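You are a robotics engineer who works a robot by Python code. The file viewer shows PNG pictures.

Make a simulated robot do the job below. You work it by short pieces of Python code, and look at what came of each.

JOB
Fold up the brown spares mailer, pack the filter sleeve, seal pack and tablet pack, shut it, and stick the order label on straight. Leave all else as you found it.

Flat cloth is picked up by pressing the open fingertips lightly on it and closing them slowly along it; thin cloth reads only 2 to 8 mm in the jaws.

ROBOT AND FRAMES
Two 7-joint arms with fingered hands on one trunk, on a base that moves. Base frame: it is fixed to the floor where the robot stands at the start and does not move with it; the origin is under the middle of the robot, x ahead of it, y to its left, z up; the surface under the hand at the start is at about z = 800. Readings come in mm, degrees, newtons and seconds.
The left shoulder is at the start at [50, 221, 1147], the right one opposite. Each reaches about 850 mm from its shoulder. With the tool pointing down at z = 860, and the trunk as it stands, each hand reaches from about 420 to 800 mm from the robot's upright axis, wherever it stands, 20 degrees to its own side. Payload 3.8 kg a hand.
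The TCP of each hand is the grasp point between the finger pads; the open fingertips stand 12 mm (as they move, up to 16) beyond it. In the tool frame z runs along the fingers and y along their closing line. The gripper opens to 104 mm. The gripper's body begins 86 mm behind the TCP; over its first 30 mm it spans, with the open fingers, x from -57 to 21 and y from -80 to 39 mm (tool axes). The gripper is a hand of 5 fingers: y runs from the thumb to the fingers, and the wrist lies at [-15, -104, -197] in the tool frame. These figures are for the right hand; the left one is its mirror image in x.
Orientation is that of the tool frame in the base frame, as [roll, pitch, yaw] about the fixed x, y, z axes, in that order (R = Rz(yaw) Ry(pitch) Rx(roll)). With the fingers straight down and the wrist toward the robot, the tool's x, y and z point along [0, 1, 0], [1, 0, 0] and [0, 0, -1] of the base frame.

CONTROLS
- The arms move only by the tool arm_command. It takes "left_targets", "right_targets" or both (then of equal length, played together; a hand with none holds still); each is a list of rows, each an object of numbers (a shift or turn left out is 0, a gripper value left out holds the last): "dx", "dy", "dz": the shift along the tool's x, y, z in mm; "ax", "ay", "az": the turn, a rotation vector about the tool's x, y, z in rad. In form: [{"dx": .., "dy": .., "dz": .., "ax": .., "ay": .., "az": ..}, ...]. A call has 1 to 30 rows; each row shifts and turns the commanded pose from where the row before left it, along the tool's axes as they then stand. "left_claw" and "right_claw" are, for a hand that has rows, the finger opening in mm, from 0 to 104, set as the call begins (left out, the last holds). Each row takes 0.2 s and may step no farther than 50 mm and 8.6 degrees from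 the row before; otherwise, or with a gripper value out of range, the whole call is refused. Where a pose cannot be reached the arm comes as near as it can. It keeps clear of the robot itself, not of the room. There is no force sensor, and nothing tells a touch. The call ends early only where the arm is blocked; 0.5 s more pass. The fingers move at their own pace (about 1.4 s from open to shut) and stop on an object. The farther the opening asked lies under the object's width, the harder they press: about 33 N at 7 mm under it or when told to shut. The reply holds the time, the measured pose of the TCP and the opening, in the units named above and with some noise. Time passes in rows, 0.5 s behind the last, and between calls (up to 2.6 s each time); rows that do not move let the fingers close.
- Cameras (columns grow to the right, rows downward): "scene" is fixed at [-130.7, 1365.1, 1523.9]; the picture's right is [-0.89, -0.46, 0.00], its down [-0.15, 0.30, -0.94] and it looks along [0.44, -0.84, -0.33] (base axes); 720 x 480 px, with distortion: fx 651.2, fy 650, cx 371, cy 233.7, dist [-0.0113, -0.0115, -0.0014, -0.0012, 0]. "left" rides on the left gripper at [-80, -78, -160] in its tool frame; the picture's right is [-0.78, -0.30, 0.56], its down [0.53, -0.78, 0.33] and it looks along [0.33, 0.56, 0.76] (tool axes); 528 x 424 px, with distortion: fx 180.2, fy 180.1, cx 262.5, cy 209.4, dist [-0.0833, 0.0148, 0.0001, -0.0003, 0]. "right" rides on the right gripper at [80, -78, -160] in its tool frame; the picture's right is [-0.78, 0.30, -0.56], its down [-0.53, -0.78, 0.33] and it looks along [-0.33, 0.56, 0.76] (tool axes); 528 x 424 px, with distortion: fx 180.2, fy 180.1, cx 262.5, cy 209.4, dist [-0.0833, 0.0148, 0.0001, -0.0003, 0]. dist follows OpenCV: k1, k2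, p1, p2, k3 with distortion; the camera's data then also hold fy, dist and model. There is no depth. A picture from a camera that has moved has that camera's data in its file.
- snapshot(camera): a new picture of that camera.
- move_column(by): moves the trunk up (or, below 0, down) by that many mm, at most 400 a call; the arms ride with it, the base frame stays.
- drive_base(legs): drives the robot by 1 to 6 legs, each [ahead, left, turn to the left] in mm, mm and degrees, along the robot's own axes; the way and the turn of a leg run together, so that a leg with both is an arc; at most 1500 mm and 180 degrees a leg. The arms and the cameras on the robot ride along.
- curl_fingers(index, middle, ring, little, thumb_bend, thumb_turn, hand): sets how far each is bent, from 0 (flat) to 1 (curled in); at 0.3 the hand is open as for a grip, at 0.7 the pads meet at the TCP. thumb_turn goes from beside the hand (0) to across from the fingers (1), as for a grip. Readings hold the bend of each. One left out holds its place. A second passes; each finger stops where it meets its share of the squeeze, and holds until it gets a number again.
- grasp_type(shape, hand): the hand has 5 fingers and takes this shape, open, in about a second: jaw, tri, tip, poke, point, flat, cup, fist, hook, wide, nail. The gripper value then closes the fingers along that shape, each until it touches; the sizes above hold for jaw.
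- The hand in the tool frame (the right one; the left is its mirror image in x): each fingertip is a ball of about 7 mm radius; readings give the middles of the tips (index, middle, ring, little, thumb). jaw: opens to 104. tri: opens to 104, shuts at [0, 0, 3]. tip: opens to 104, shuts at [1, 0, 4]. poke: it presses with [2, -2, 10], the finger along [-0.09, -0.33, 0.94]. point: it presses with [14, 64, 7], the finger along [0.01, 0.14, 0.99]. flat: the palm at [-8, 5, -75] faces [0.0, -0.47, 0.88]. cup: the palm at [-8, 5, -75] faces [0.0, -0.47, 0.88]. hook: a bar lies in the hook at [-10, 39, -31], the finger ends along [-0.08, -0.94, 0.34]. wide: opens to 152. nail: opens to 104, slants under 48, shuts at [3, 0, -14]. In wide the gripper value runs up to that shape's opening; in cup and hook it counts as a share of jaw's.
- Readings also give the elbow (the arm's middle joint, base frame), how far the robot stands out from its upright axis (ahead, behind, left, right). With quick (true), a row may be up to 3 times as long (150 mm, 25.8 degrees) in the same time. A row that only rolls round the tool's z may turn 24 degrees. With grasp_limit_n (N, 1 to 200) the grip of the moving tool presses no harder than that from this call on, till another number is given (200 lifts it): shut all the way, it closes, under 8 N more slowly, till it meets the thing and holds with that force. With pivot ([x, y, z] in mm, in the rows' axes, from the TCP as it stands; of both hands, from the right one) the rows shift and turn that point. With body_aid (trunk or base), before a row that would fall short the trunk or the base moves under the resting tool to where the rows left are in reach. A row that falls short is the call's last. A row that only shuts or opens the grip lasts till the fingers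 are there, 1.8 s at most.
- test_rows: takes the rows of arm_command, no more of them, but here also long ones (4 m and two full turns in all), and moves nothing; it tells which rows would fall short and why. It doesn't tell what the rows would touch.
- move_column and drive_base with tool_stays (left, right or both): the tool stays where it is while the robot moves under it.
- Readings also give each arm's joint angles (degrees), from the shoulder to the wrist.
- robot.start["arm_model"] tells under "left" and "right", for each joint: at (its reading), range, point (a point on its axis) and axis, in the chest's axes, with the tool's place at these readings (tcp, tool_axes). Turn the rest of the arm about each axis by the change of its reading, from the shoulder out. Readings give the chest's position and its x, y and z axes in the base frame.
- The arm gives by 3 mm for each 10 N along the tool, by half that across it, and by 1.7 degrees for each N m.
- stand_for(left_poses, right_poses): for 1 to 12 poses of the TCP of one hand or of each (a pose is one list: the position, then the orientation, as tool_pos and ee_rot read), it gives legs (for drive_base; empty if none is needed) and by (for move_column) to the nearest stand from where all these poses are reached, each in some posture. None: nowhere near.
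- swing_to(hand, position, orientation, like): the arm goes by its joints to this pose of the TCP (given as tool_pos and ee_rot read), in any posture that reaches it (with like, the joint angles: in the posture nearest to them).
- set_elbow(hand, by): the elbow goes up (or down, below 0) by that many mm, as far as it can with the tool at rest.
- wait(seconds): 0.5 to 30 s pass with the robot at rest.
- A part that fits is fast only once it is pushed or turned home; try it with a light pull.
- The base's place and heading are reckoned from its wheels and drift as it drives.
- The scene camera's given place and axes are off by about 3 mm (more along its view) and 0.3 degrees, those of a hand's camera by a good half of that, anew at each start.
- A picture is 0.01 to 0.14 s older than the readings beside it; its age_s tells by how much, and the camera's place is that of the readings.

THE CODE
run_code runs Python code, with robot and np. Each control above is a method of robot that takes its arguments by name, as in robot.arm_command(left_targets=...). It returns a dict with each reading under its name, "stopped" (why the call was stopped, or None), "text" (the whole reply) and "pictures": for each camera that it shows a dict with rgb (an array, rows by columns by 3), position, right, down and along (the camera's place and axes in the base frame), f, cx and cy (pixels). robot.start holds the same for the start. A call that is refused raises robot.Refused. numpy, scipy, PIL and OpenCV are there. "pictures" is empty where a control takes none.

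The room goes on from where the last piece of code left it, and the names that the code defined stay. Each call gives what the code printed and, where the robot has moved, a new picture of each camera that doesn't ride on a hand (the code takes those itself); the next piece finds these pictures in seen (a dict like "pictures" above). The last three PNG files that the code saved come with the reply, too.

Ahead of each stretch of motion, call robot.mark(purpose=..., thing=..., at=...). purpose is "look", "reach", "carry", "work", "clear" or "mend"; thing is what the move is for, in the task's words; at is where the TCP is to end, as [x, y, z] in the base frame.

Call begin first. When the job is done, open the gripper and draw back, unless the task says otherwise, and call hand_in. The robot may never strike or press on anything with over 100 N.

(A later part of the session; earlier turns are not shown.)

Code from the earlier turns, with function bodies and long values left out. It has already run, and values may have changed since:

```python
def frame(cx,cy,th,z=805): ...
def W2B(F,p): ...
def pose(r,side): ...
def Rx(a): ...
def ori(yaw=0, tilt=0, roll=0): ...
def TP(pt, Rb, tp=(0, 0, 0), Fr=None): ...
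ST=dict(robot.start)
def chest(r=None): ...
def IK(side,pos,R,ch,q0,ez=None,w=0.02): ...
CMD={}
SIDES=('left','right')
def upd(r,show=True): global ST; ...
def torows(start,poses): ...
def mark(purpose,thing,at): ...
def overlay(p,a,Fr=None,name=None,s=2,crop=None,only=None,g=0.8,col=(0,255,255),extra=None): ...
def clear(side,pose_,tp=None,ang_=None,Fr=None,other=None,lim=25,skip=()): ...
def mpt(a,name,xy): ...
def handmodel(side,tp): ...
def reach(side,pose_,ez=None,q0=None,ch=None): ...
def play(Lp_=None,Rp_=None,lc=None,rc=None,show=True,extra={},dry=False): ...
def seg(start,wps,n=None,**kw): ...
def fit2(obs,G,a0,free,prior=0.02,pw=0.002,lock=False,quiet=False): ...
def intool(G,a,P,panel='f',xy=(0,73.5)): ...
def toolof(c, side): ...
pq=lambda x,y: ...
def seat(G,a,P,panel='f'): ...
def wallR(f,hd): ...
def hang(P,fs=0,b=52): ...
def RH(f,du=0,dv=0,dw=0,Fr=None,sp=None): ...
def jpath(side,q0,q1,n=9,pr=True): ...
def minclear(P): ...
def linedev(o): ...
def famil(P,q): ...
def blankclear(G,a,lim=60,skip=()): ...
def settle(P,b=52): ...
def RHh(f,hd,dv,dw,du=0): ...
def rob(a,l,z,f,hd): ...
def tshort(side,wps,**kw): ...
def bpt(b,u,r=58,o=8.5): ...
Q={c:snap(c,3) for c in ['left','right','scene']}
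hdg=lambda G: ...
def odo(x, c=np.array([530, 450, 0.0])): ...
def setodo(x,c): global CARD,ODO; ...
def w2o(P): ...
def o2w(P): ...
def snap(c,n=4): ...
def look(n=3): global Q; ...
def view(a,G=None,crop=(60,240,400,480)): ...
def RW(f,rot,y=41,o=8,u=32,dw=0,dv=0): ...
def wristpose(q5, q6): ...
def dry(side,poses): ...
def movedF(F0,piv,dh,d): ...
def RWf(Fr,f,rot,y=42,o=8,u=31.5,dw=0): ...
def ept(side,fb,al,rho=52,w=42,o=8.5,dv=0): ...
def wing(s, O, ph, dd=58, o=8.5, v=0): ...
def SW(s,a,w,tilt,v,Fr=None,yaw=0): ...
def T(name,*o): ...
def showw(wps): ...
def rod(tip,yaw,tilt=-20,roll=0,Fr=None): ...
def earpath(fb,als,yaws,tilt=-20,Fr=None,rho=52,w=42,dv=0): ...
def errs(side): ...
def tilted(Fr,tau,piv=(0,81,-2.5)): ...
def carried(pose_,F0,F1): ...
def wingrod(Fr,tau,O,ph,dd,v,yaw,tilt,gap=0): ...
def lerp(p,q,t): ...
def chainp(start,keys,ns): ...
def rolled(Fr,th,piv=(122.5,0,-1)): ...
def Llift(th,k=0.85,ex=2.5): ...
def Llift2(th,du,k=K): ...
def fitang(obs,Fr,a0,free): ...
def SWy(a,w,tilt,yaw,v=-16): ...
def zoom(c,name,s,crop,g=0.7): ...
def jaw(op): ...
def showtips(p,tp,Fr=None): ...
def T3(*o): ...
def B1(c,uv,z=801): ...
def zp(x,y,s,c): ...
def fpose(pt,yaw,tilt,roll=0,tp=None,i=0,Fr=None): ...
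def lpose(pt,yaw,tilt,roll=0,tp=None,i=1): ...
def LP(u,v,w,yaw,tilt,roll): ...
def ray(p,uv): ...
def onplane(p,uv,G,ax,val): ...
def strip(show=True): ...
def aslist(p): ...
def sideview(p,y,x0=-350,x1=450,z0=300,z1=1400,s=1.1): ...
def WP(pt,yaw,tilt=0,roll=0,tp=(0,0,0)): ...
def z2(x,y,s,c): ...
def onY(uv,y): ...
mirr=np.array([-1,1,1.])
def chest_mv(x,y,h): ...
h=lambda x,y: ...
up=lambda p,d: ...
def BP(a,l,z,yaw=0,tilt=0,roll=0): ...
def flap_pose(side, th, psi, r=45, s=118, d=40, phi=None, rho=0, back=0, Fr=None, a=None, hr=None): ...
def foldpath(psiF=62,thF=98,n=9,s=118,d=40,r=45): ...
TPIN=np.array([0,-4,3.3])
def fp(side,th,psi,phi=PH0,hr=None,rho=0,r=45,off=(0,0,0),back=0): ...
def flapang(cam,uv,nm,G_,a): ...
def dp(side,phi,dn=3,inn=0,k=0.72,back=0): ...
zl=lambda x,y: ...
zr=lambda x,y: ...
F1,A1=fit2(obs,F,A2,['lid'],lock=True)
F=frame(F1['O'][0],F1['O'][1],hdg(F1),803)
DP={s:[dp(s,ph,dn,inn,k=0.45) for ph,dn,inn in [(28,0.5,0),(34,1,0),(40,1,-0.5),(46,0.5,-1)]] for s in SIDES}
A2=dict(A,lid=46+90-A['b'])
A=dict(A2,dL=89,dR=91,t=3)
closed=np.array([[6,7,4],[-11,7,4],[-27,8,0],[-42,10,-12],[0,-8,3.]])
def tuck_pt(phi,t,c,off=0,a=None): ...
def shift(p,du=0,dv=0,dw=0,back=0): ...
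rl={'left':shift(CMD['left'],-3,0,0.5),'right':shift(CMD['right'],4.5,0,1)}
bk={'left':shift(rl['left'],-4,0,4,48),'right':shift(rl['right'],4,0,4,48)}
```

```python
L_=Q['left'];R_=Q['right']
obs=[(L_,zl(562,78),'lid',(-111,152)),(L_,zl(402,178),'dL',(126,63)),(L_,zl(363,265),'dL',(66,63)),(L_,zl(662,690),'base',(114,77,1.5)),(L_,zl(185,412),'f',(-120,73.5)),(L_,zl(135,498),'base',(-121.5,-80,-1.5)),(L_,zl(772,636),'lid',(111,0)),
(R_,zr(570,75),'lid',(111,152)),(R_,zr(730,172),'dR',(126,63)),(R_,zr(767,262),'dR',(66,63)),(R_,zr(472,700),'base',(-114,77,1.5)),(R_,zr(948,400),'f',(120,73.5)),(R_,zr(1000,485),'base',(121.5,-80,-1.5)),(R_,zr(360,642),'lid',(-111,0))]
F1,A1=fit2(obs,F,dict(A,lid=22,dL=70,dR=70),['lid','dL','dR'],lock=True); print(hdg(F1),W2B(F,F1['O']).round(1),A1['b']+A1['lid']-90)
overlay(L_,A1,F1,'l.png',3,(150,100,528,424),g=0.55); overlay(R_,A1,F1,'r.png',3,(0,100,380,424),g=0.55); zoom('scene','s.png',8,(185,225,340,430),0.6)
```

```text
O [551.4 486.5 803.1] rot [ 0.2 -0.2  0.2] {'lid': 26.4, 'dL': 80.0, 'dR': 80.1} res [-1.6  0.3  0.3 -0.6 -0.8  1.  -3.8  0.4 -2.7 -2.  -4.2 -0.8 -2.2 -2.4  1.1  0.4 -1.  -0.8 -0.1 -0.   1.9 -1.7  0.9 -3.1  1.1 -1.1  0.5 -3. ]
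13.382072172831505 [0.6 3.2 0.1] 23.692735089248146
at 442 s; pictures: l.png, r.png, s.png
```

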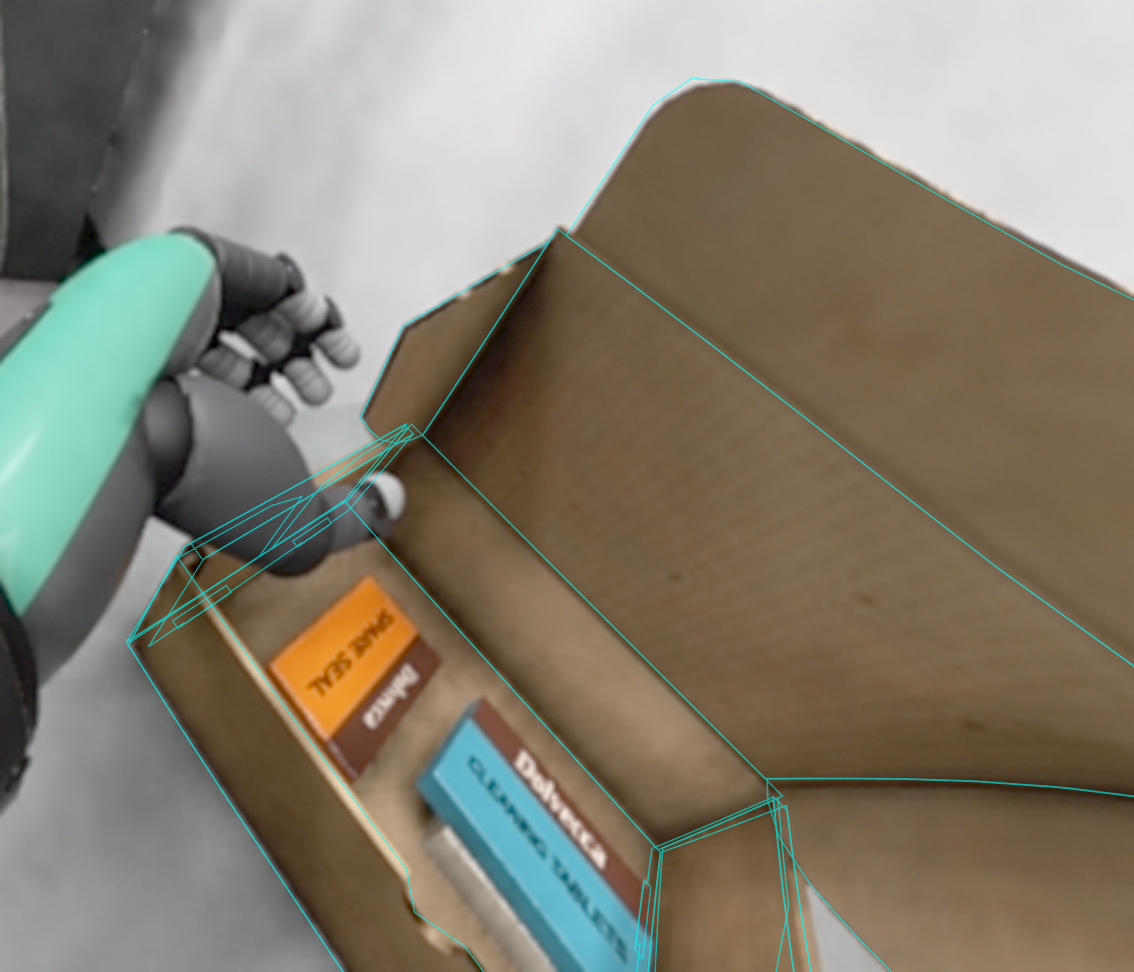

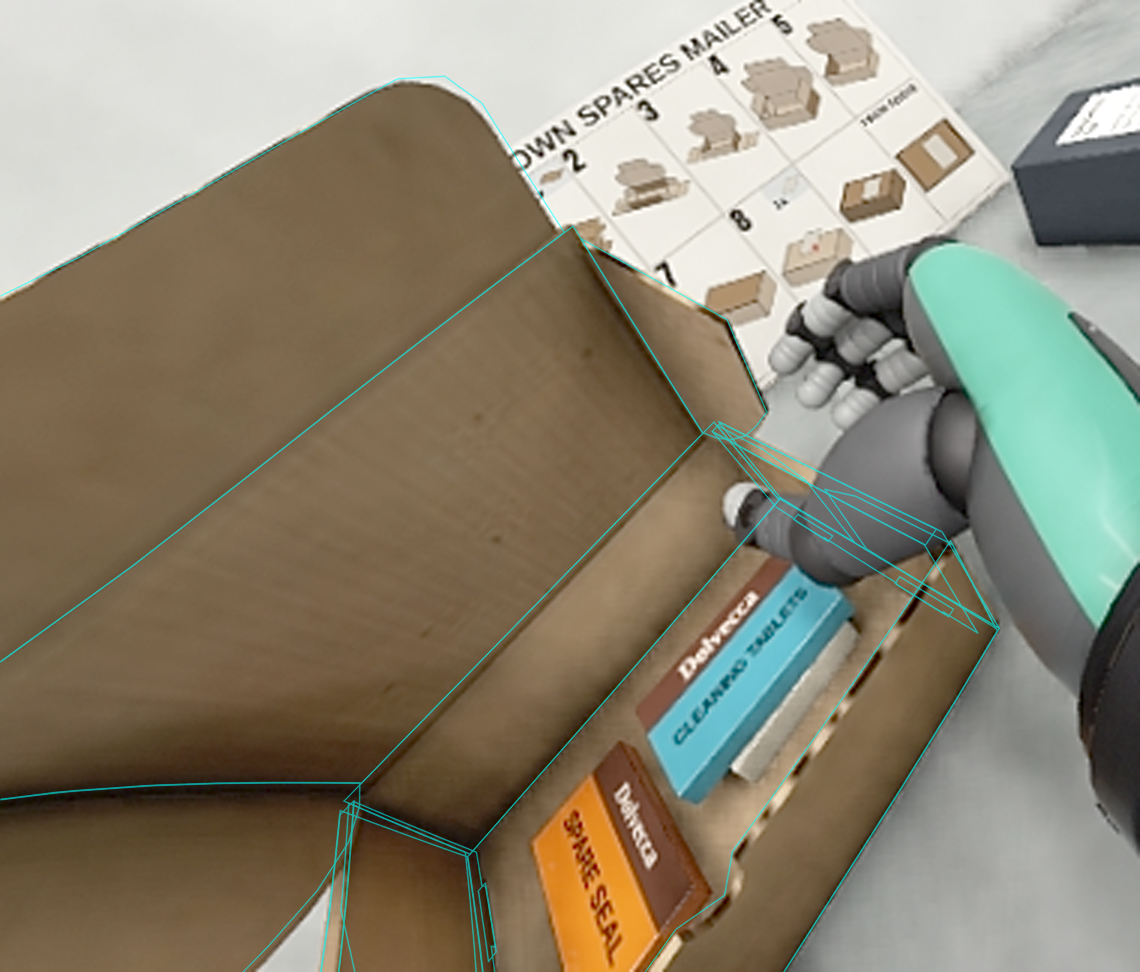

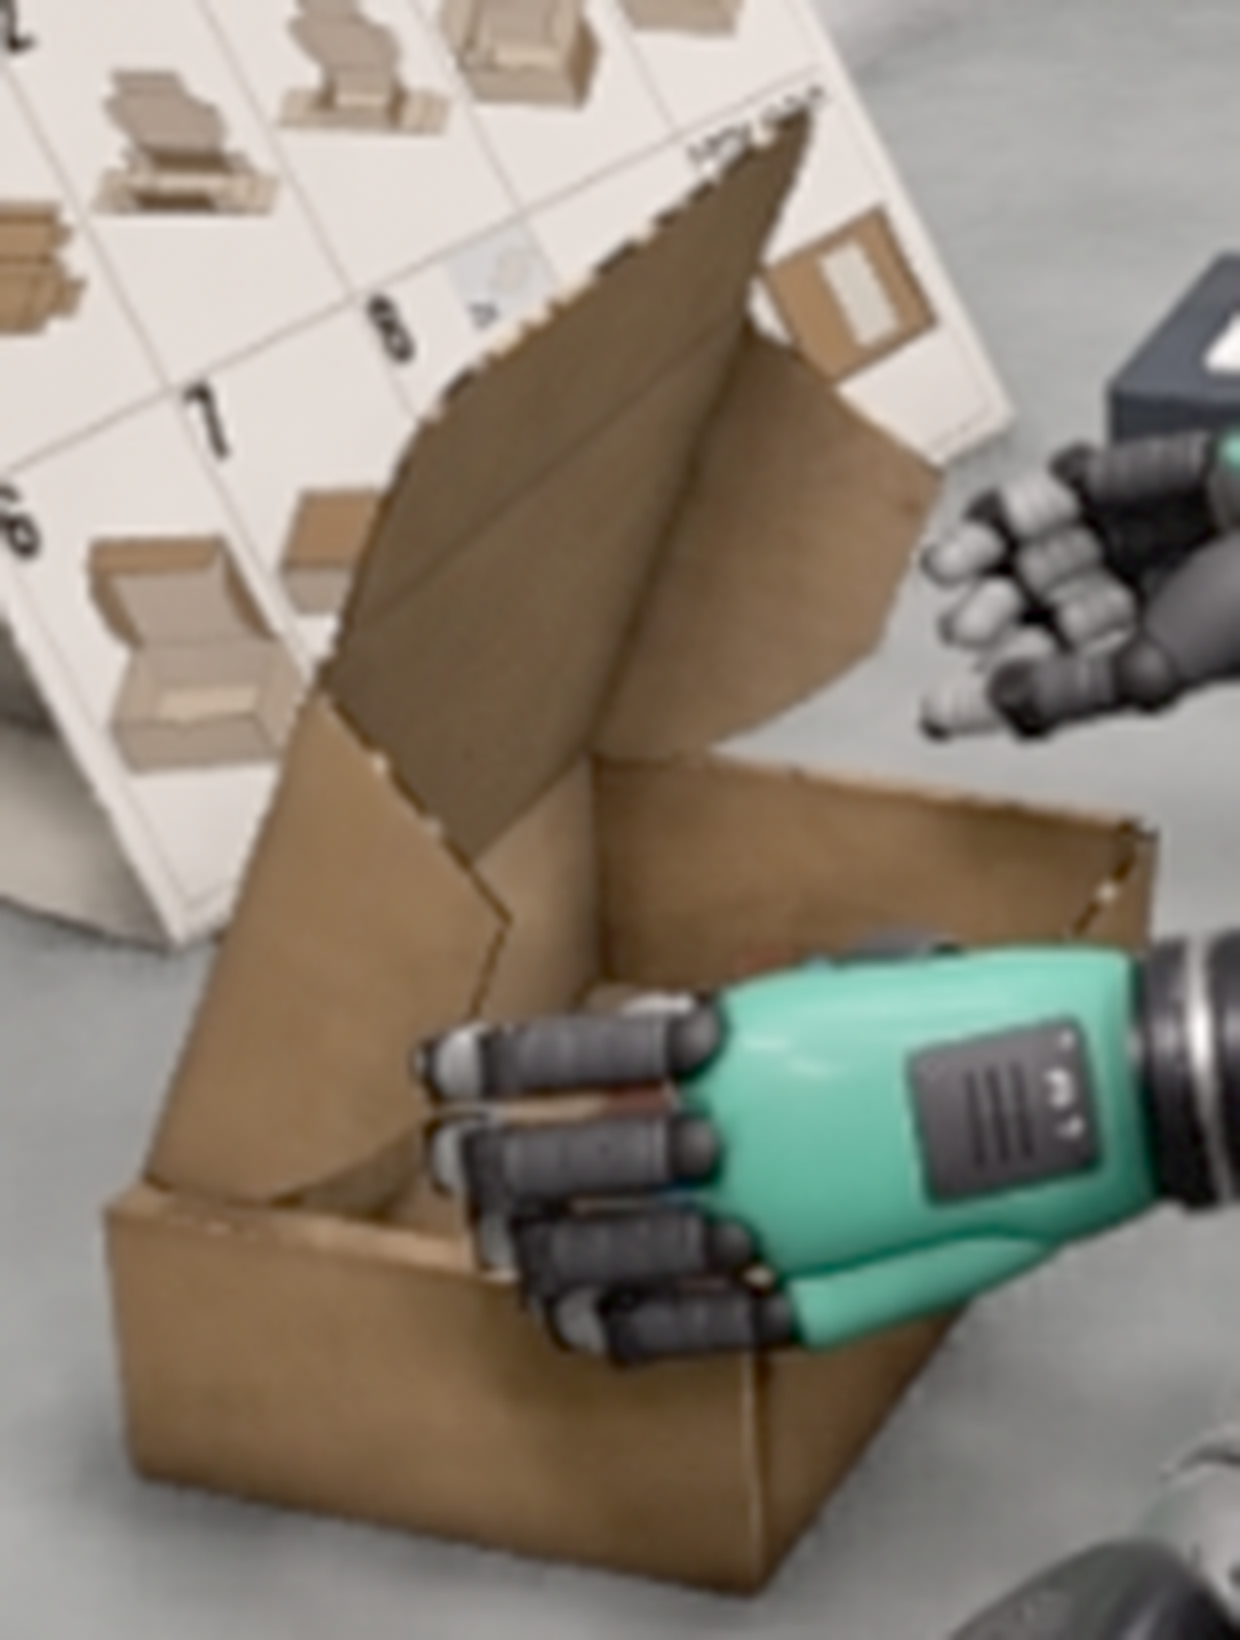

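```python
F=frame(F1['O'][0],F1['O'][1],hdg(F1),803); A=dict(A1)
aside=np.array([[6,7,4],[-11,7,4],[-27,8,0],[-42,10,-12],[50,-10,-45.]])
MID=np.array([11,7,4.])
for ub,yaw,r in [(-35,-25,65),(-35,-30,60),(-35,-20,60),(-45,-25,60)]:
    p=TP((ub,88.5,46),ori(yaw,0,-r),MID)
    print(ub,yaw,r,W2B(F,p[0]).round(0),reach('left',p,1030),'\n   tips',W2B(F,p[0]+(aside*mirr)@p[1].T).round(0).tolist(),'\n   ',clear('left',p,aside*mirr,A,F,lim=25))
```

```text
-35 -25 65 [-37.  82.  58.] q [ 72  30 -82  59 -28  44 161] e 0/0 el [ 248.  800. 1030.] 
   tips [[-28.0, 85.0, 61.0], [-35.0, 89.0, 46.0], [-44.0, 94.0, 33.0], [-59.0, 103.0, 25.0], [-59.0, 81.0, 122.0]] 
    table:little 20 | b:index -4,middle -0,ring 6 | bL:thumb 16,palm 20 | lid:index 5,thumb 7,middle 20 | dL:thumb 7,palm 22 | sL:thumb 15,palm 20,flange 25 | rL:thumb 17,palm 22 | iL:thumb 18
-35 -30 60 [-37.  81.  58.] q [ 72  28 -78  55 -39  50 163] e 0/0 el [ 258.  788. 1030.] 
   tips [[-28.0, 84.0, 61.0], [-35.0, 89.0, 46.0], [-44.0, 95.0, 34.0], [-59.0, 106.0, 27.0], [-54.0, 80.0, 123.0]] 
    table:little 23 | b:index -5,middle -0,ring 7 | bL:thumb 25 | lid:index 5,thumb 8,middle 20 | dL:thumb 13 | sL:thumb 24
-35 -20 60 [-35.  81.  58.] q [ 71  35 -80  69 -41  34 172] e 0/0 el [ 233.  817. 1031.] 
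   tips [[-27.0, 86.0, 61.0], [-35.0, 89.0, 46.0], [-45.0, 93.0, 34.0], [-62.0, 101.0, 27.0], [-52.0, 77.0, 123.0]] 
    table:little 23 | b:index -4,middle -0,ring 5 | bL:palm 17,thumb 20 | lid:thumb 1,index 5,palm 14 | dL:thumb 2,palm 14,flange 23 | sL:palm 17,thumb 18 | rL:palm 18,thumb 19 | iL:thumb 19,palm 21
-45 -25 60 [-46.  81.  58.] q [ 71  33 -78  63 -39  43 167] e 0/0 el [ 241.  808. 1030.] 
   tips [[-37.0, 85.0, 61.0], [-45.0, 89.0, 46.0], [-55.0, 94.0, 34.0], [-70.0, 104.0, 27.0], [-63.0, 78.0, 123.0]] 
    table:little 23 | b:index -4,middle -0,ring 6 | bL:thumb 22 | lid:index 5,thumb 5,middle 20 | dL:thumb 6 | sL:thumb 21 | rL:thumb 22 | iL:thumb 23
at 442 s; pictures: none, as the robot has not moved
```

```python
hovL=TP((-150,135,85),ori(-25,0,-62),MID)
w1=shift(CMD['left'],-45,-15,15,25)
w2=TP((-270,-30,150),Rx(12)@ori(35,0,-52),(0,0,0))
w3=TP((-245,95,125),ori(0,0,-58),(0,0,0))
sL_=seg(CMD['left'],[w1,w2,w3,hovL],n=17)
uT=-38
def tp_(phi,t,tau,c=52,back=0,off=0,u=None): return TP(tuck_pt(phi,t,c,off)+[uT if u is None else u,0,0],ori(0,tau,0),TPIN+[0,0,back])
preT=tp_(23.7,3,30,back=48,off=-4)
v1=shift(CMD['right'],5,-10,20,30)
v2=TP((60,-110,250),ori(-25,45,25),(0,0,0))
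sR_=[CMD['right']]*2+seg(CMD['right'],[v1,v2,preT],n=15)
q=np.array(ST['left_joint angles']); qr=np.array(ST['right_joint angles']); ez=ST['left_elbow'][2]
for p,r_ in zip(sL_,sR_):
    q,e,a_,el,wr=IK('left',*p,chest(),q,None,w=0.02); qr,e2,a2,el2,wr2=IK('right',*r_,chest(),qr,None,w=0.02)
    print(W2B(F,p[0]).round(0),q.round(0),round(e),clear('left',p,None,A,F,other=(r_,None),lim=22),'||',W2B(F,r_[0]).round(0),qr.round(0)[4:],clear('right',r_,np.array(jaw(44)),A,F,lim=22))
print(robot.test_rows(left_targets=torows(CMD['left'],sL_),right_targets=torows(CMD['right'],sR_))['text'].split('\n')[0])
print([ (round(np.linalg.norm([r['dx'],r['dy'],r['dz']])),round(np.degrees(np.linalg.norm([r['ax'],r['ay'],r['az']])),1)) for r in torows(CMD['left'],sL_)])
```

```text
[-131.  -43.  131.] [  57.   42.  -91.  132.  -32. -108.  162.] 0  || [109. -35. 124.] [-40. -98. 157.] dR:index 5,middle 16
[-158.  -63.  143.] [  57.   49.  -91.  139.  -33. -108.  163.] 0  || [109. -35. 124.] [-40. -98. 157.] dR:index 5,middle 16
[-182.  -66.  148.] [  58.   59.  -91.  144.  -31. -100.  164.] 0  || [114. -49. 135.] [-40. -99. 156.] dR:index 14
[-203.  -57.  149.] [ 55.  69. -86. 144. -30. -85. 164.] 7  || [121. -73. 156.] [ -40. -103.  153.] 
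[-224.  -49.  149.] [ 52.  80. -80. 144. -26. -68. 165.] 7  || [112. -79. 170.] [ -43. -106.  141.] 
[-245.  -40.  150.] [ 54.  89. -78. 143. -21. -52. 165.] 0  || [102. -84. 185.] [ -48. -107.  127.] 
[-266.  -32.  150.] [ 56.  95. -76. 139. -19. -37. 164.] 0  || [ 93. -90. 199.] [ -53. -107.  111.] 
[-266.  -12.  146.] [ 57.  93. -74. 132. -13. -25. 159.] 0  || [ 83. -96. 214.] [ -59. -105.   96.] 
[-262.   11.  142.] [ 60.  88. -74. 124.   2. -14. 143.] 0  || [  74. -102.  228.] [ -64. -103.   81.] 
[-257.   33.  137.] [  90.   83. -102.  115.   38.   -6.  108.] 0  || [  65. -107.  243.] [ -69. -101.   68.] 
[-253.   56.  133.] [ 62.  76. -69. 105. 111. -14.  31.] 0  || [  52. -103.  255.] [-67. -99.  57.] 
[-248.   79.  128.] [ 60.  68. -62.  94. 123. -26.  15.] 0  || [ 35. -89. 264.] [-59. -97.  49.] 
[-238.   98.  123.] [ 61.  60. -60.  82. 127. -37.   7.] 0  || [ 19. -76. 272.] [-52. -98.  41.] 
[-213.  106.  115.] [ 63.  52. -59.  73. 129. -45.   0.] 0  || [  3. -62. 281.] [ -46. -100.   34.] 
[-189.  115.  108.] [ 66.  44. -59.  63. 130. -53.  -6.] 0  || [-14. -49. 290.] [ -40. -101.   27.] 
[-164.  124.  100.] [ 69.  34. -59.  48. 131. -62. -13.] 0  || [-30. -35. 299.] [ -34. -103.   22.] 
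[-151.  128.   97.] [ 72.  28. -59.  38. 132. -68. -17.] 0  || [-38. -28. 304.] [ -32. -104.   19.] 
left hand would fall short: row 4, 5, 6, 7 (row 4: joint 4 at its end (1 is at the shoulder); short by 19.0 mm and 6.0 degrees; another posture of the arm reaches the last pose; with body_aid the robot looks for a place from which the rows are in reach)
[(18, np.float64(0.0)), (36, np.float64(0.0)), (24, np.float64(4.0)), (23, np.float64(6.7)), (23, np.float64(6.7)), (23, np.float64(6.7)), (23, np.float64(6.7)), (20, np.float64(6.7)), (24, np.float64(6.7)), (24, np.float64(6.7)), (24, np.float64(6.7)), (24, np.float64(6.7)), (22, np.float64(6.6)), (27, np.float64(6.7)), (27, np.float64(6.7)), (27, np.float64(6.7)), (14, np.float64(3.3))]
at 442 s; pictures: scene
```

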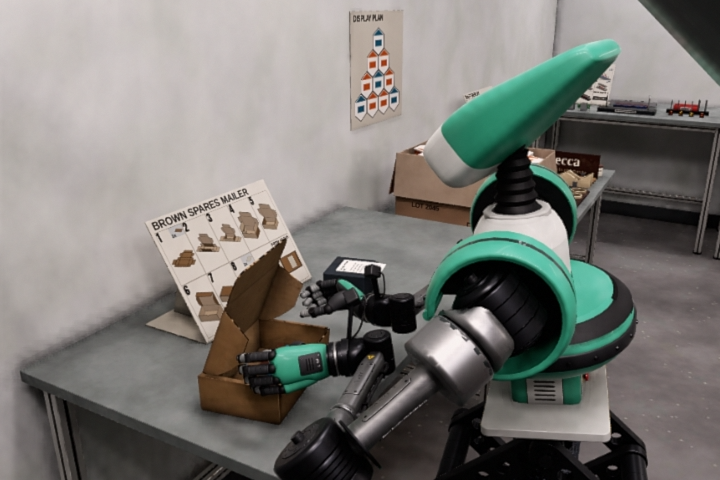

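```python
def chk(side,ps,other=None,tp=None,lim=22,a=None,step=1):
    q=np.array(ST[side+'_joint angles'])
    for i,p in enumerate(ps):
        q,e,a_,el,wr=IK(side,*p,chest(),q,None,w=0.02)
        if i%step==0 or i==len(ps)-1: print(i+1,W2B(F,p[0]).round(0),q.round(0).astype(int),round(e),'el',round(el[2]),clear(side,p,tp,a or A,F,other=(other[min(i,len(other)-1)],None) if other else None,lim=lim))
w1=shift(CMD['left'],-40,-6,14,8)
w2=TP((-225,5,165),ori(40,0,-38),(0,0,0))
w3=TP((-225,115,135),ori(2,0,-42),(0,0,0))
sL_=seg(CMD['left'],[w1,w2,w3,hovL],n=17)
chk('left',sL_,sR_)
print(robot.test_rows(left_targets=torows(CMD['left'],sL_),right_targets=torows(CMD['right'],sR_))['text'].split('\n')[0])
print([ (round(np.linalg.norm([r['dx'],r['dy'],r['dz']])),round(float(np.degrees(np.linalg.norm([r['ax'],r['ay'],r['az']]))),1)) for r in torows(CMD['left'],sL_)])
print([ (round(np.linalg.norm([r['dx'],r['dy'],r['dz']])),round(float(np.degrees(np.linalg.norm([r['ax'],r['ay'],r['az']]))),1)) for r in torows(CMD['right'],sR_)])
```

```text
1 [-135.  -39.  132.] [  57   43  -90  132  -32 -107  163] 0 el 991 
2 [-164.  -43.  143.] [  58   52  -89  138  -28 -103  162] 0 el 1013 
3 [-176.  -34.  147.] [ 61  58 -85 141 -17 -95 158] 0 el 1038 
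4 [-188.  -24.  152.] [ 65  64 -82 142  -5 -86 152] 0 el 1063 
5 [-200.  -15.  156.] [ 69  69 -78 141   8 -78 144] 0 el 1085 
6 [-212.   -5.  160.] [ 73  72 -76 138  22 -71 134] 0 el 1100 
7 [-224.    4.  165.] [ 76  73 -73 134  35 -67 122] 0 el 1110 
8 [-225.   25.  160.] [ 77  74 -74 127  41 -57 112] 0 el 1111 
9 [-225.   47.  154.] [ 77  72 -74 120  48 -47 100] 0 el 1109 
10 [-225.   69.  148.] [ 78  70 -75 111  60 -40  83] 0 el 1106 
11 [-225.   91.  142.] [ 77  66 -74 101  76 -36  62] 0 el 1098 
12 [-225.  113.  136.] [ 75  60 -70  90  93 -37  38] 0 el 1084 
13 [-210.  118.  127.] [ 71  54 -65  82 105 -41  22] 0 el 1066 
14 [-193.  121.  118.] [ 68  48 -60  73 114 -47  10] 0 el 1048 
15 [-177.  124.  110.] [ 67  41 -57  62 120 -54  -1] 0 el 1035 
16 [-160.  126.  101.] [ 68  32 -55  48 125 -63 -11] 0 el 1029 
17 [-151.  128.   97.] [ 70  27 -54  38 126 -69 -16] 0 el 1032 
right hand would fall short: row 5, 6, 7, 8, 9, 10, 11, 12, 13, 14, 15, 16, 17 (row 5: joint 4 at its end (1 is at the shoulder); short by 18.0 mm and 6.0 degrees; another posture of the arm reaches the last pose; with body_aid the robot looks for a place from which the rows are in reach)
[(21, 0.0), (30, 2.6), (16, 7.6), (16, 7.6), (16, 7.6), (16, 7.6), (16, 7.6), (21, 7.3), (23, 7.6), (23, 7.6), (23, 7.6), (23, 7.6), (18, 7.5), (19, 7.6), (19, 7.6), (19, 7.6), (10, 3.8)]
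[(0, 0.0), (0, 0.0), (18, 0.0), (33, 0.8), (18, 6.7), (18, 6.7), (18, 6.7), (18, 6.7), (18, 6.7), (18, 6.7), (18, 6.2), (23, 6.7), (23, 6.7), (23, 6.7), (23, 6.7), (23, 6.7), (11, 3.3)]
at 442 s; pictures: scene
```

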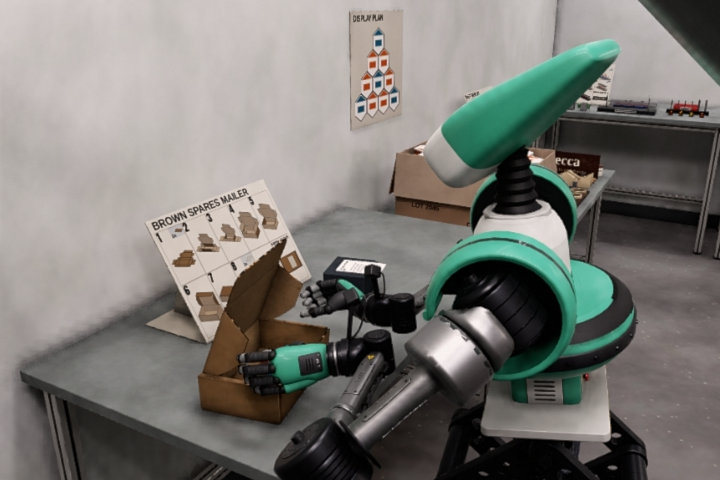

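```python
v1=shift(CMD['right'],-2,-16,4,0)
v2=TP((10,-70,205),ori(-18,52,18),(0,0,0))
v3=TP((-30,-62,275),ori(-3,38,3),(0,0,0))
sR_=[lerp(CMD['right'],v1,.5),v1,v1]+seg(v1,[v2,v3,preT],n=14)
chk('right',sR_,sL_,np.array(jaw(44)),lim=25)
print(robot.test_rows(left_targets=torows(CMD['left'],sL_),right_targets=torows(CMD['right'],sR_))['text'].split('\n')[0])
print([ (round(np.linalg.norm([r['dx'],r['dy'],r['dz']])),round(float(np.degrees(np.linalg.norm([r['ax'],r['ay'],r['az']]))),1)) for r in torows(CMD['right'],sR_)])
```

```text
1 [108. -43. 126.] [ 37  48 -72 135 -41 -99 157] 0 el 959 dR:index 9,middle 20
2 [107. -51. 128.] [  36   48  -73  136  -41 -100  156] 0 el 958 dR:index 14
3 [107. -51. 128.] [  36   48  -73  136  -41 -100  156] 0 el 958 dR:index 14
4 [100. -52. 133.] [  38   47  -74  136  -42 -101  152] 0 el 956 dR:index 10,middle 22
5 [ 88. -55. 143.] [  40   44  -75  137  -42 -104  143] 0 el 953 dR:index 10,middle 18
6 [ 75. -57. 153.] [  43   41  -77  137  -43 -107  134] 0 el 952 dR:middle 18,index 22
7 [ 63. -60. 163.] [  46   38  -78  137  -43 -110  125] 0 el 952 
8 [ 50. -62. 173.] [  49   35  -80  136  -44 -112  117] 0 el 954 
9 [ 38. -65. 183.] [  52   32  -81  136  -43 -115  108] 0 el 957 
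10 [ 25. -67. 193.] [  52   28  -80  135  -46 -115   98] 0 el 950 
11 [ 13. -69. 203.] [  51   24  -79  134  -48 -115   88] 0 el 945 
12 [  2. -68. 219.] [  54   23  -76  136  -41 -114   81] 0 el 953 
13 [ -8. -66. 237.] [  56   22  -72  137  -33 -113   74] 0 el 962 
14 [-18. -64. 254.] [  59   20  -67  137  -24 -113   68] 0 el 971 t:index 22,middle 25
15 [-28. -62. 272.] [  61   17  -62  137  -15 -113   61] 0 el 982 t:index 23,middle 23
16 [-35. -41. 293.] [  65   13  -54  131   -5 -113   55] 0 el 998 t:middle 25
17 [-38. -28. 304.] [  67   11  -51  127    0 -113   52] 0 el 1008 
every row is in reach
[(8, 0.0), (8, 0.0), (0, 0.0), (8, 3.4), (16, 6.8), (16, 6.8), (16, 6.8), (16, 6.8), (16, 6.8), (16, 6.8), (16, 6.8), (19, 6.4), (21, 6.8), (21, 6.8), (21, 6.8), (31, 6.7), (17, 3.4)]
at 442 s; pictures: scene
```

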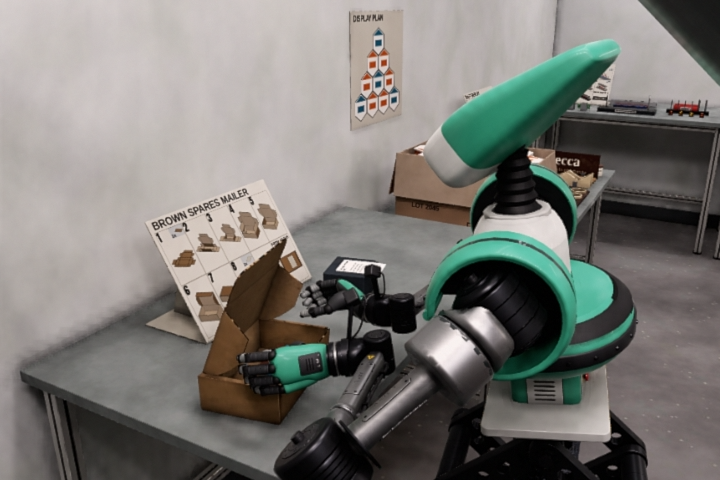

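```python
v1=shift(CMD['right'],-2,-22,4,0)
sR_=[lerp(CMD['right'],v1,.5),v1,v1]+seg(v1,[v2,v3,preT],n=14)
t=robot.test_rows(left_targets=torows(CMD['left'],sL_),right_targets=torows(CMD['right'],sR_))['text'].split('\n')[0]; print(t)
if t.startswith('every'):
    mark('reach','tuck flap of the lid',tp_(24,3,30)[0].round().tolist())
    play(sL_,sR_,lc=8,rc=38)
    r=robot.curl_fingers(index=0.66,middle=0.68,ring=0.7,little=0.7,thumb_bend=0.15,thumb_turn=0,hand='left'); upd(r,False)
    print(ST['left_fingertips'],ST['left_bend'])
    look(3); overlay(Q['left'],A,F,'l.png',2,g=0.7); overlay(Q['right'],A,F,'r.png',2,g=0.7)
```

```text
every row is in reach
left box [-149.5  128.    94.8] err [ 2.   0.  -1.8] aerr [ 0.  -0.1  0. ] w 8.0 elbow [259.2, 781.3, 1029.4] q [ 69.  26. -50.  38. 123. -70. -16.]
right box [-38.3 -28.7 301.6] err [-0.3 -0.4 -2.1] aerr [0.  0.  0.3] w 38.3 elbow [383.5, 249.2, 973.8] q [  59.    4.  -46.  127.  -10. -112.   42.]
[[-6.3, 12.1, 3.4], [10.8, 9.7, 4.3], [27.4, 8.2, 0.9], [43.0, 10.5, -11.8], [-16.2, -65.0, -1.3]] [0.66, 0.68, 0.7, 0.7, 0.34, 0.88]
at 448 s; pictures: scene, l.png, r.png
```

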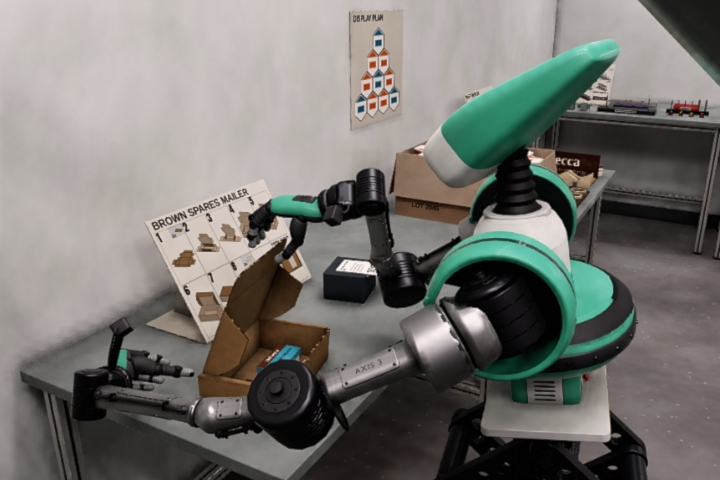

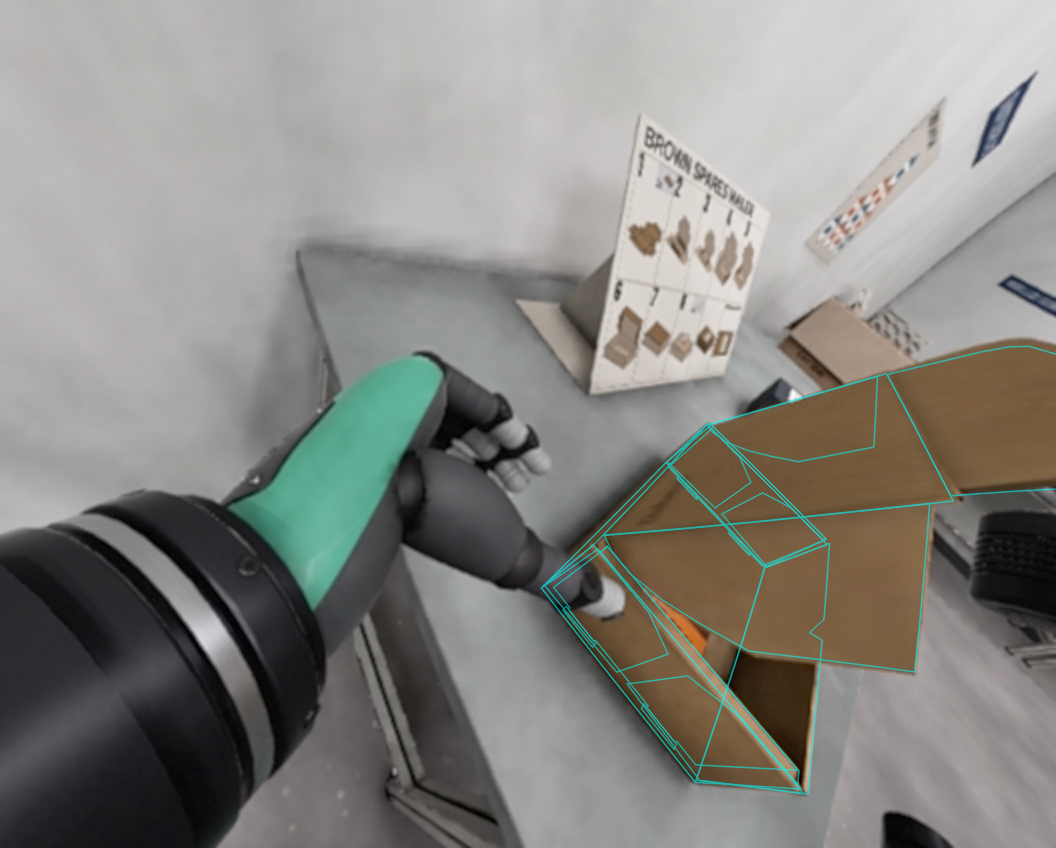

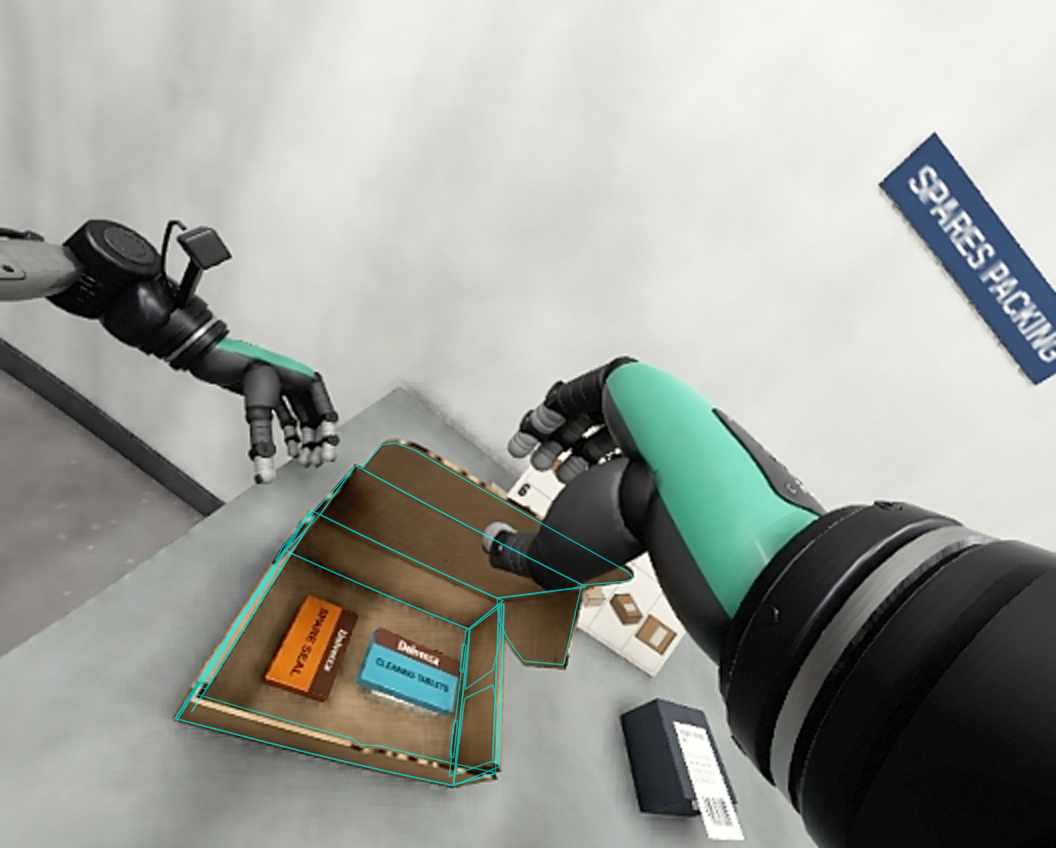

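```python
pT=tp_(23.7,3,30,off=-4)
print(clear('right',pT,None,A,F,lim=20))
play(None,seg(CMD['right'],[pT],n=3))
play(None,[pT],rc=0,extra=dict(grasp_limit_n=14))
print(ST['right_fingertips'],ST['left_fingertips'],ST['left_bend'])
look(3); overlay(Q['left'],A,F,'l.png',3,(220,130,528,424),g=0.7); overlay(Q['right'],A,F,'r.png',3,(40,120,360,424),g=0.7)
```

```text
t:ring 18,thumb 18,index 18
left box [-148.9  128.2   95.1] err [ 2.5  0.2 -1.5] aerr [-0.1 -0.1  0. ] w 72.5 elbow [260.2, 783.5, 1029.1] q [ 69.  26. -50.  38. 123. -70. -16.]
right box [-36.1  -5.5 260.8] err [ 1.9 -1.2 -1.3] aerr [0.1 0.  0.5] w 38.3 elbow [373.2, 223.3, 953.4] q [  54.    9.  -48.  125.  -10. -104.   45.]
left box [-149.   128.2   95. ] err [ 2.4  0.2 -1.6] aerr [-0.1 -0.1  0. ] w 95.2 elbow [260.2, 783.5, 1029.1] q [ 69.  26. -50.  38. 123. -70. -16.]
right box [-37.   -5.3 259.9] err [ 1.  -1.  -2.2] aerr [ 0.1 -0.1  0.5] w 5.7 elbow [373.9, 223.5, 953.0] q [  54.    9.  -48.  125.  -10. -104.   45.]
[[6.1, 8.2, 2.8], [-11.0, 7.4, 3.0], [-27.6, 6.5, 0.5], [-42.2, 7.9, -12.9], [0.1, -5.5, 1.3]] [[-6.3, 12.1, 3.4], [10.8, 9.7, 4.3], [27.4, 8.2, 0.9], [43.0, 10.5, -11.8], [-77.3, -64.3, -31.4]] [0.66, 0.68, 0.7, 0.7, 0.18, 0.45]
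at 451 s; pictures: scene, l.png, r.png
```

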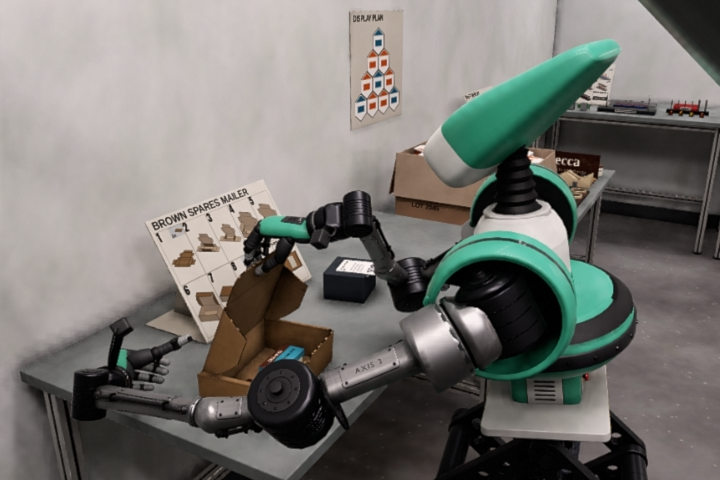

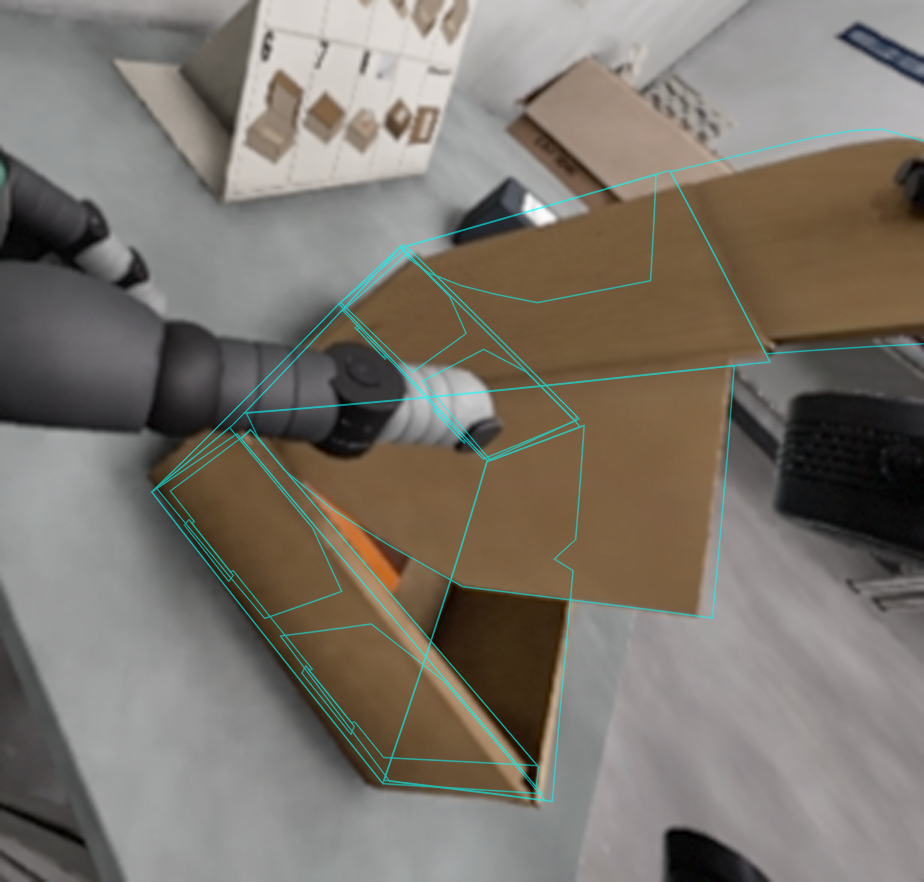

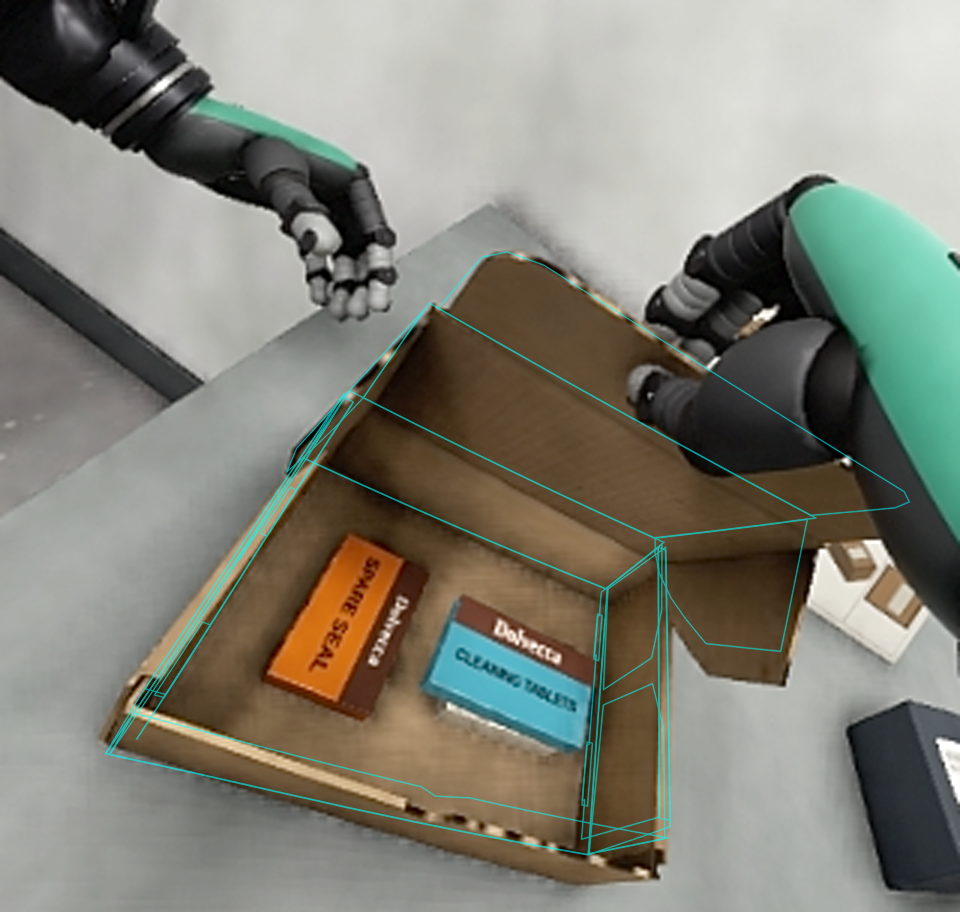

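```python
L_=Q['left'];R_=Q['right']
zl=lambda x,y:z2(x,y,3,(220,130)); zr=lambda x,y:z2(x,y,3,(40,120))
obs=[(L_,zl(150,478),'base',(-123,80,-1.5)),(L_,zl(370,785),'base',(-123,-80,-1.5)),(L_,zl(540,808),'f',(-120,73.5)),(L_,zl(770,345),'lid',(-111,152)),(L_,zl(698,615),'dL',(126,63)),(L_,zl(458,586),'dL',(66,63)),(L_,zl(415,258),'b',(120,73.5)),
(R_,zr(128,705),'f',(-120,73.5)),(R_,zr(658,878),'f',(120,73.5)),(R_,zr(433,305),'lid',(-111,152)),(R_,zr(786,686),'dR',(126,63)),(R_,zr(712,675),'dR',(66,63)),(R_,zr(668,562),'b',(120,73.5)),(R_,zr(103,738),'base',(-123,-80,-1.5)),(R_,zr(520,253),'t',(-90,68))]
F1,A1=fit2(obs,F,A,['lid','dL','dR','t'],lock=True); print(hdg(F1),W2B(F,F1['O']).round(1),A1['b']+A1['lid']-90)
F2=frame(F1['O'][0],F1['O'][1],hdg(F1),803)
pr=pose(ST,'right'); print('pin',W2B(F2,pr[0]+pr[1]@[0,1,2.3]).round(1),tuck_pt(A1['b']+A1['lid']-90,A1['t'],52,a=A1).round(1))
tl=np.array(ST['left_fingertips'])
for Fr in (F,F2):
    p=TP((-35,90,46),ori(-25,0,-62),tl[1],Fr); print(reach('left',p,1030),W2B(F2,p[0]+tl@p[1].T).round(0).tolist(),clear('left',p,tl,A1,F2,lim=25))
```

```text
O [546.5 484.7 803. ] rot [-0.  -0.3 -4.3] {'lid': 26.7, 'dL': 78.9, 'dR': 77.7, 't': -1.4} res [ 0.2 -0.3 -0.1  2.4  0.3 -0.1 -2.9  3.   0.6  0.2 -1.6 -2.4  2.  -0.6 -0.8 -2.8  0.1 -0.8  0.7 -0.1  0.3 -0.4 -0.2 -1.   1.2  0.6 -3.1  1.5  9.6  0.8]
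9.067711991641504 [ 0.7 -5.2  0. ] 24.003392835566288
pin [-37.7  -0.9 258.4] [  0.    0.2 260.3]
q [ 72  31 -80  62 145 -43 -15] e 0/0 el [ 245.  804. 1030.] [[-35.0, 92.0, 62.0], [-43.0, 92.0, 46.0], [-53.0, 95.0, 33.0], [-70.0, 103.0, 25.0], [-60.0, 20.0, 141.0]] table:little 21 | b:index 2,middle 4,ring 7 | bL:thumb 18,palm 21 | lid:thumb -13,index 8,middle 21 | dL:thumb -8,palm 22 | sL:thumb 17,palm 21 | rL:thumb 18,palm 23 | iL:thumb 19
q [ 72  28 -79  56 145 -49 -18] e 0/0 el [ 257.  789. 1030.] [[-27.0, 89.0, 62.0], [-35.0, 90.0, 46.0], [-45.0, 93.0, 33.0], [-61.0, 103.0, 25.0], [-57.0, 19.0, 141.0]] table:little 21 | b:index -0,middle 1,ring 5 | bL:thumb 19,palm 21 | lid:thumb -13,index 6,middle 21 | dL:thumb -3,palm 21 | sL:thumb 18,palm 21 | rL:thumb 19,palm 23 | iL:thumb 20
at 451 s; pictures: none, as the robot has not moved
```

```python
F=F2; A=dict(A1,t=1)
r=robot.wait(seconds=2.5); upd(r,False); tl=np.array(ST['left_fingertips']); print(tl.tolist(),ST['left_bend'],ST['right_fingertips'])
for yaw,rr in [(-25,62),(-22,62),(-28,62)]:
    p=TP((-35,90,46),ori(yaw,0,-rr),tl[1]); print(reach('left',p,1030),W2B(F,p[0]+tl@p[1].T).round(0).tolist(),clear('left',p,tl,A,F,lim=25))
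```

```text
[[-6.3, 12.1, 3.4], [10.8, 9.7, 4.3], [27.4, 8.2, 0.9], [41.9, 10.7, -12.4], [-101.5, -48.3, -64.8]] [0.66, 0.68, 0.7, 0.7, 0.17, 0.15] [[6.1, 8.2, 2.8], [-11.0, 7.4, 3.0], [-27.2, 7.1, -0.2], [-42.2, 7.9, -12.9], [0.1, -5.5, 1.3]]
q [ 72  28 -79  56 145 -49 -18] e 0/0 el [ 257.  789. 1030.] [[-27.0, 89.0, 62.0], [-35.0, 90.0, 46.0], [-45.0, 93.0, 33.0], [-61.0, 103.0, 26.0], [-67.0, 41.0, 178.0]] table:little 22 | b:index -0,middle 1,ring 5 | bL:thumb 19,palm 21 | lid:thumb -4,index 6,middle 21 | dL:thumb 5,palm 21 | sL:thumb 18,palm 21 | rL:thumb 19,palm 23 | iL:thumb 20
q [ 72  30 -80  61 145 -44 -16] e 0/0 el [ 249.  799. 1030.] [[-27.0, 90.0, 62.0], [-35.0, 90.0, 46.0], [-46.0, 93.0, 33.0], [-62.0, 102.0, 26.0], [-64.0, 39.0, 178.0]] table:little 22 | b:index 0,middle 1,ring 5 | bL:palm 17,thumb 17 | lid:thumb -5,index 6,palm 17 | dL:thumb 1,palm 17 | sL:thumb 16,palm 18 | rL:thumb 17,palm 19 | iL:thumb 18,palm 23
q [ 73  25 -78  51 145 -54 -20] e 0/0 el [ 266.  778. 1030.] [[-27.0, 89.0, 62.0], [-35.0, 90.0, 46.0], [-45.0, 94.0, 33.0], [-60.0, 105.0, 26.0], [-70.0, 43.0, 178.0]] table:little 22 | b:index -1,middle 1,ring 6 | bL:thumb 21,palm 24 | lid:thumb -2,index 6,middle 21 | dL:thumb 8,palm 25 | sL:thumb 20,palm 25 | rL:thumb 22 | iL:thumb 22
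at 454 s; pictures: scene
```

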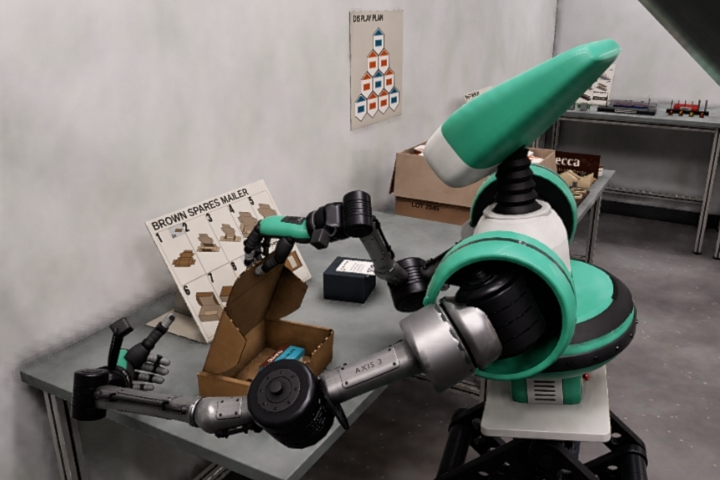

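```python
r=robot.curl_fingers(thumb_bend=0.5,thumb_turn=0,hand='left'); upd(r,False); tl=np.array(ST['left_fingertips']); print(tl.tolist(),ST['left_bend'])
for yaw,rr in [(-25,62),(-28,62)]:
    p=TP((-35,90,46),ori(yaw,0,-rr),tl[1]); print(reach('left',p,1030),W2B(F,p[0]+tl@p[1].T).round(0).tolist(),clear('left',p,tl,A,F,lim=25))
look(2); zoom('right','r.png',6,(60,110,200,250),0.7)
```

```text
[[-6.3, 12.1, 3.4], [10.8, 9.7, 4.3], [27.4, 8.2, 0.9], [41.3, 12.3, -12.1], [-101.1, -8.4, -69.4]] [0.66, 0.68, 0.7, 0.68, 0.46, 0.06]
q [ 72  28 -79  56 145 -49 -18] e 0/0 el [ 257.  790. 1030.] [[-27.0, 89.0, 62.0], [-35.0, 90.0, 46.0], [-45.0, 93.0, 33.0], [-60.0, 105.0, 27.0], [-54.0, 79.0, 179.0]] table:little 22 | b:index -0,middle 1,ring 5 | bL:thumb 19,palm 21 | lid:index 6,thumb 9,middle 21 | dL:thumb 9,palm 21 | sL:thumb 18,palm 21 | rL:thumb 19,palm 23 | iL:thumb 20
q [ 73  25 -78  51 145 -54 -20] e 0/0 el [ 266.  778. 1030.] [[-27.0, 89.0, 62.0], [-35.0, 90.0, 46.0], [-45.0, 94.0, 33.0], [-59.0, 106.0, 27.0], [-55.0, 80.0, 179.0]] table:little 22 | b:index -1,middle 1,ring 6 | bL:thumb 21,palm 24 | lid:index 6,thumb 13,middle 21 | dL:thumb 13,palm 25 | sL:thumb 20,palm 25 | rL:thumb 22 | iL:thumb 22
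at 455 s; pictures: scene, r.png
```

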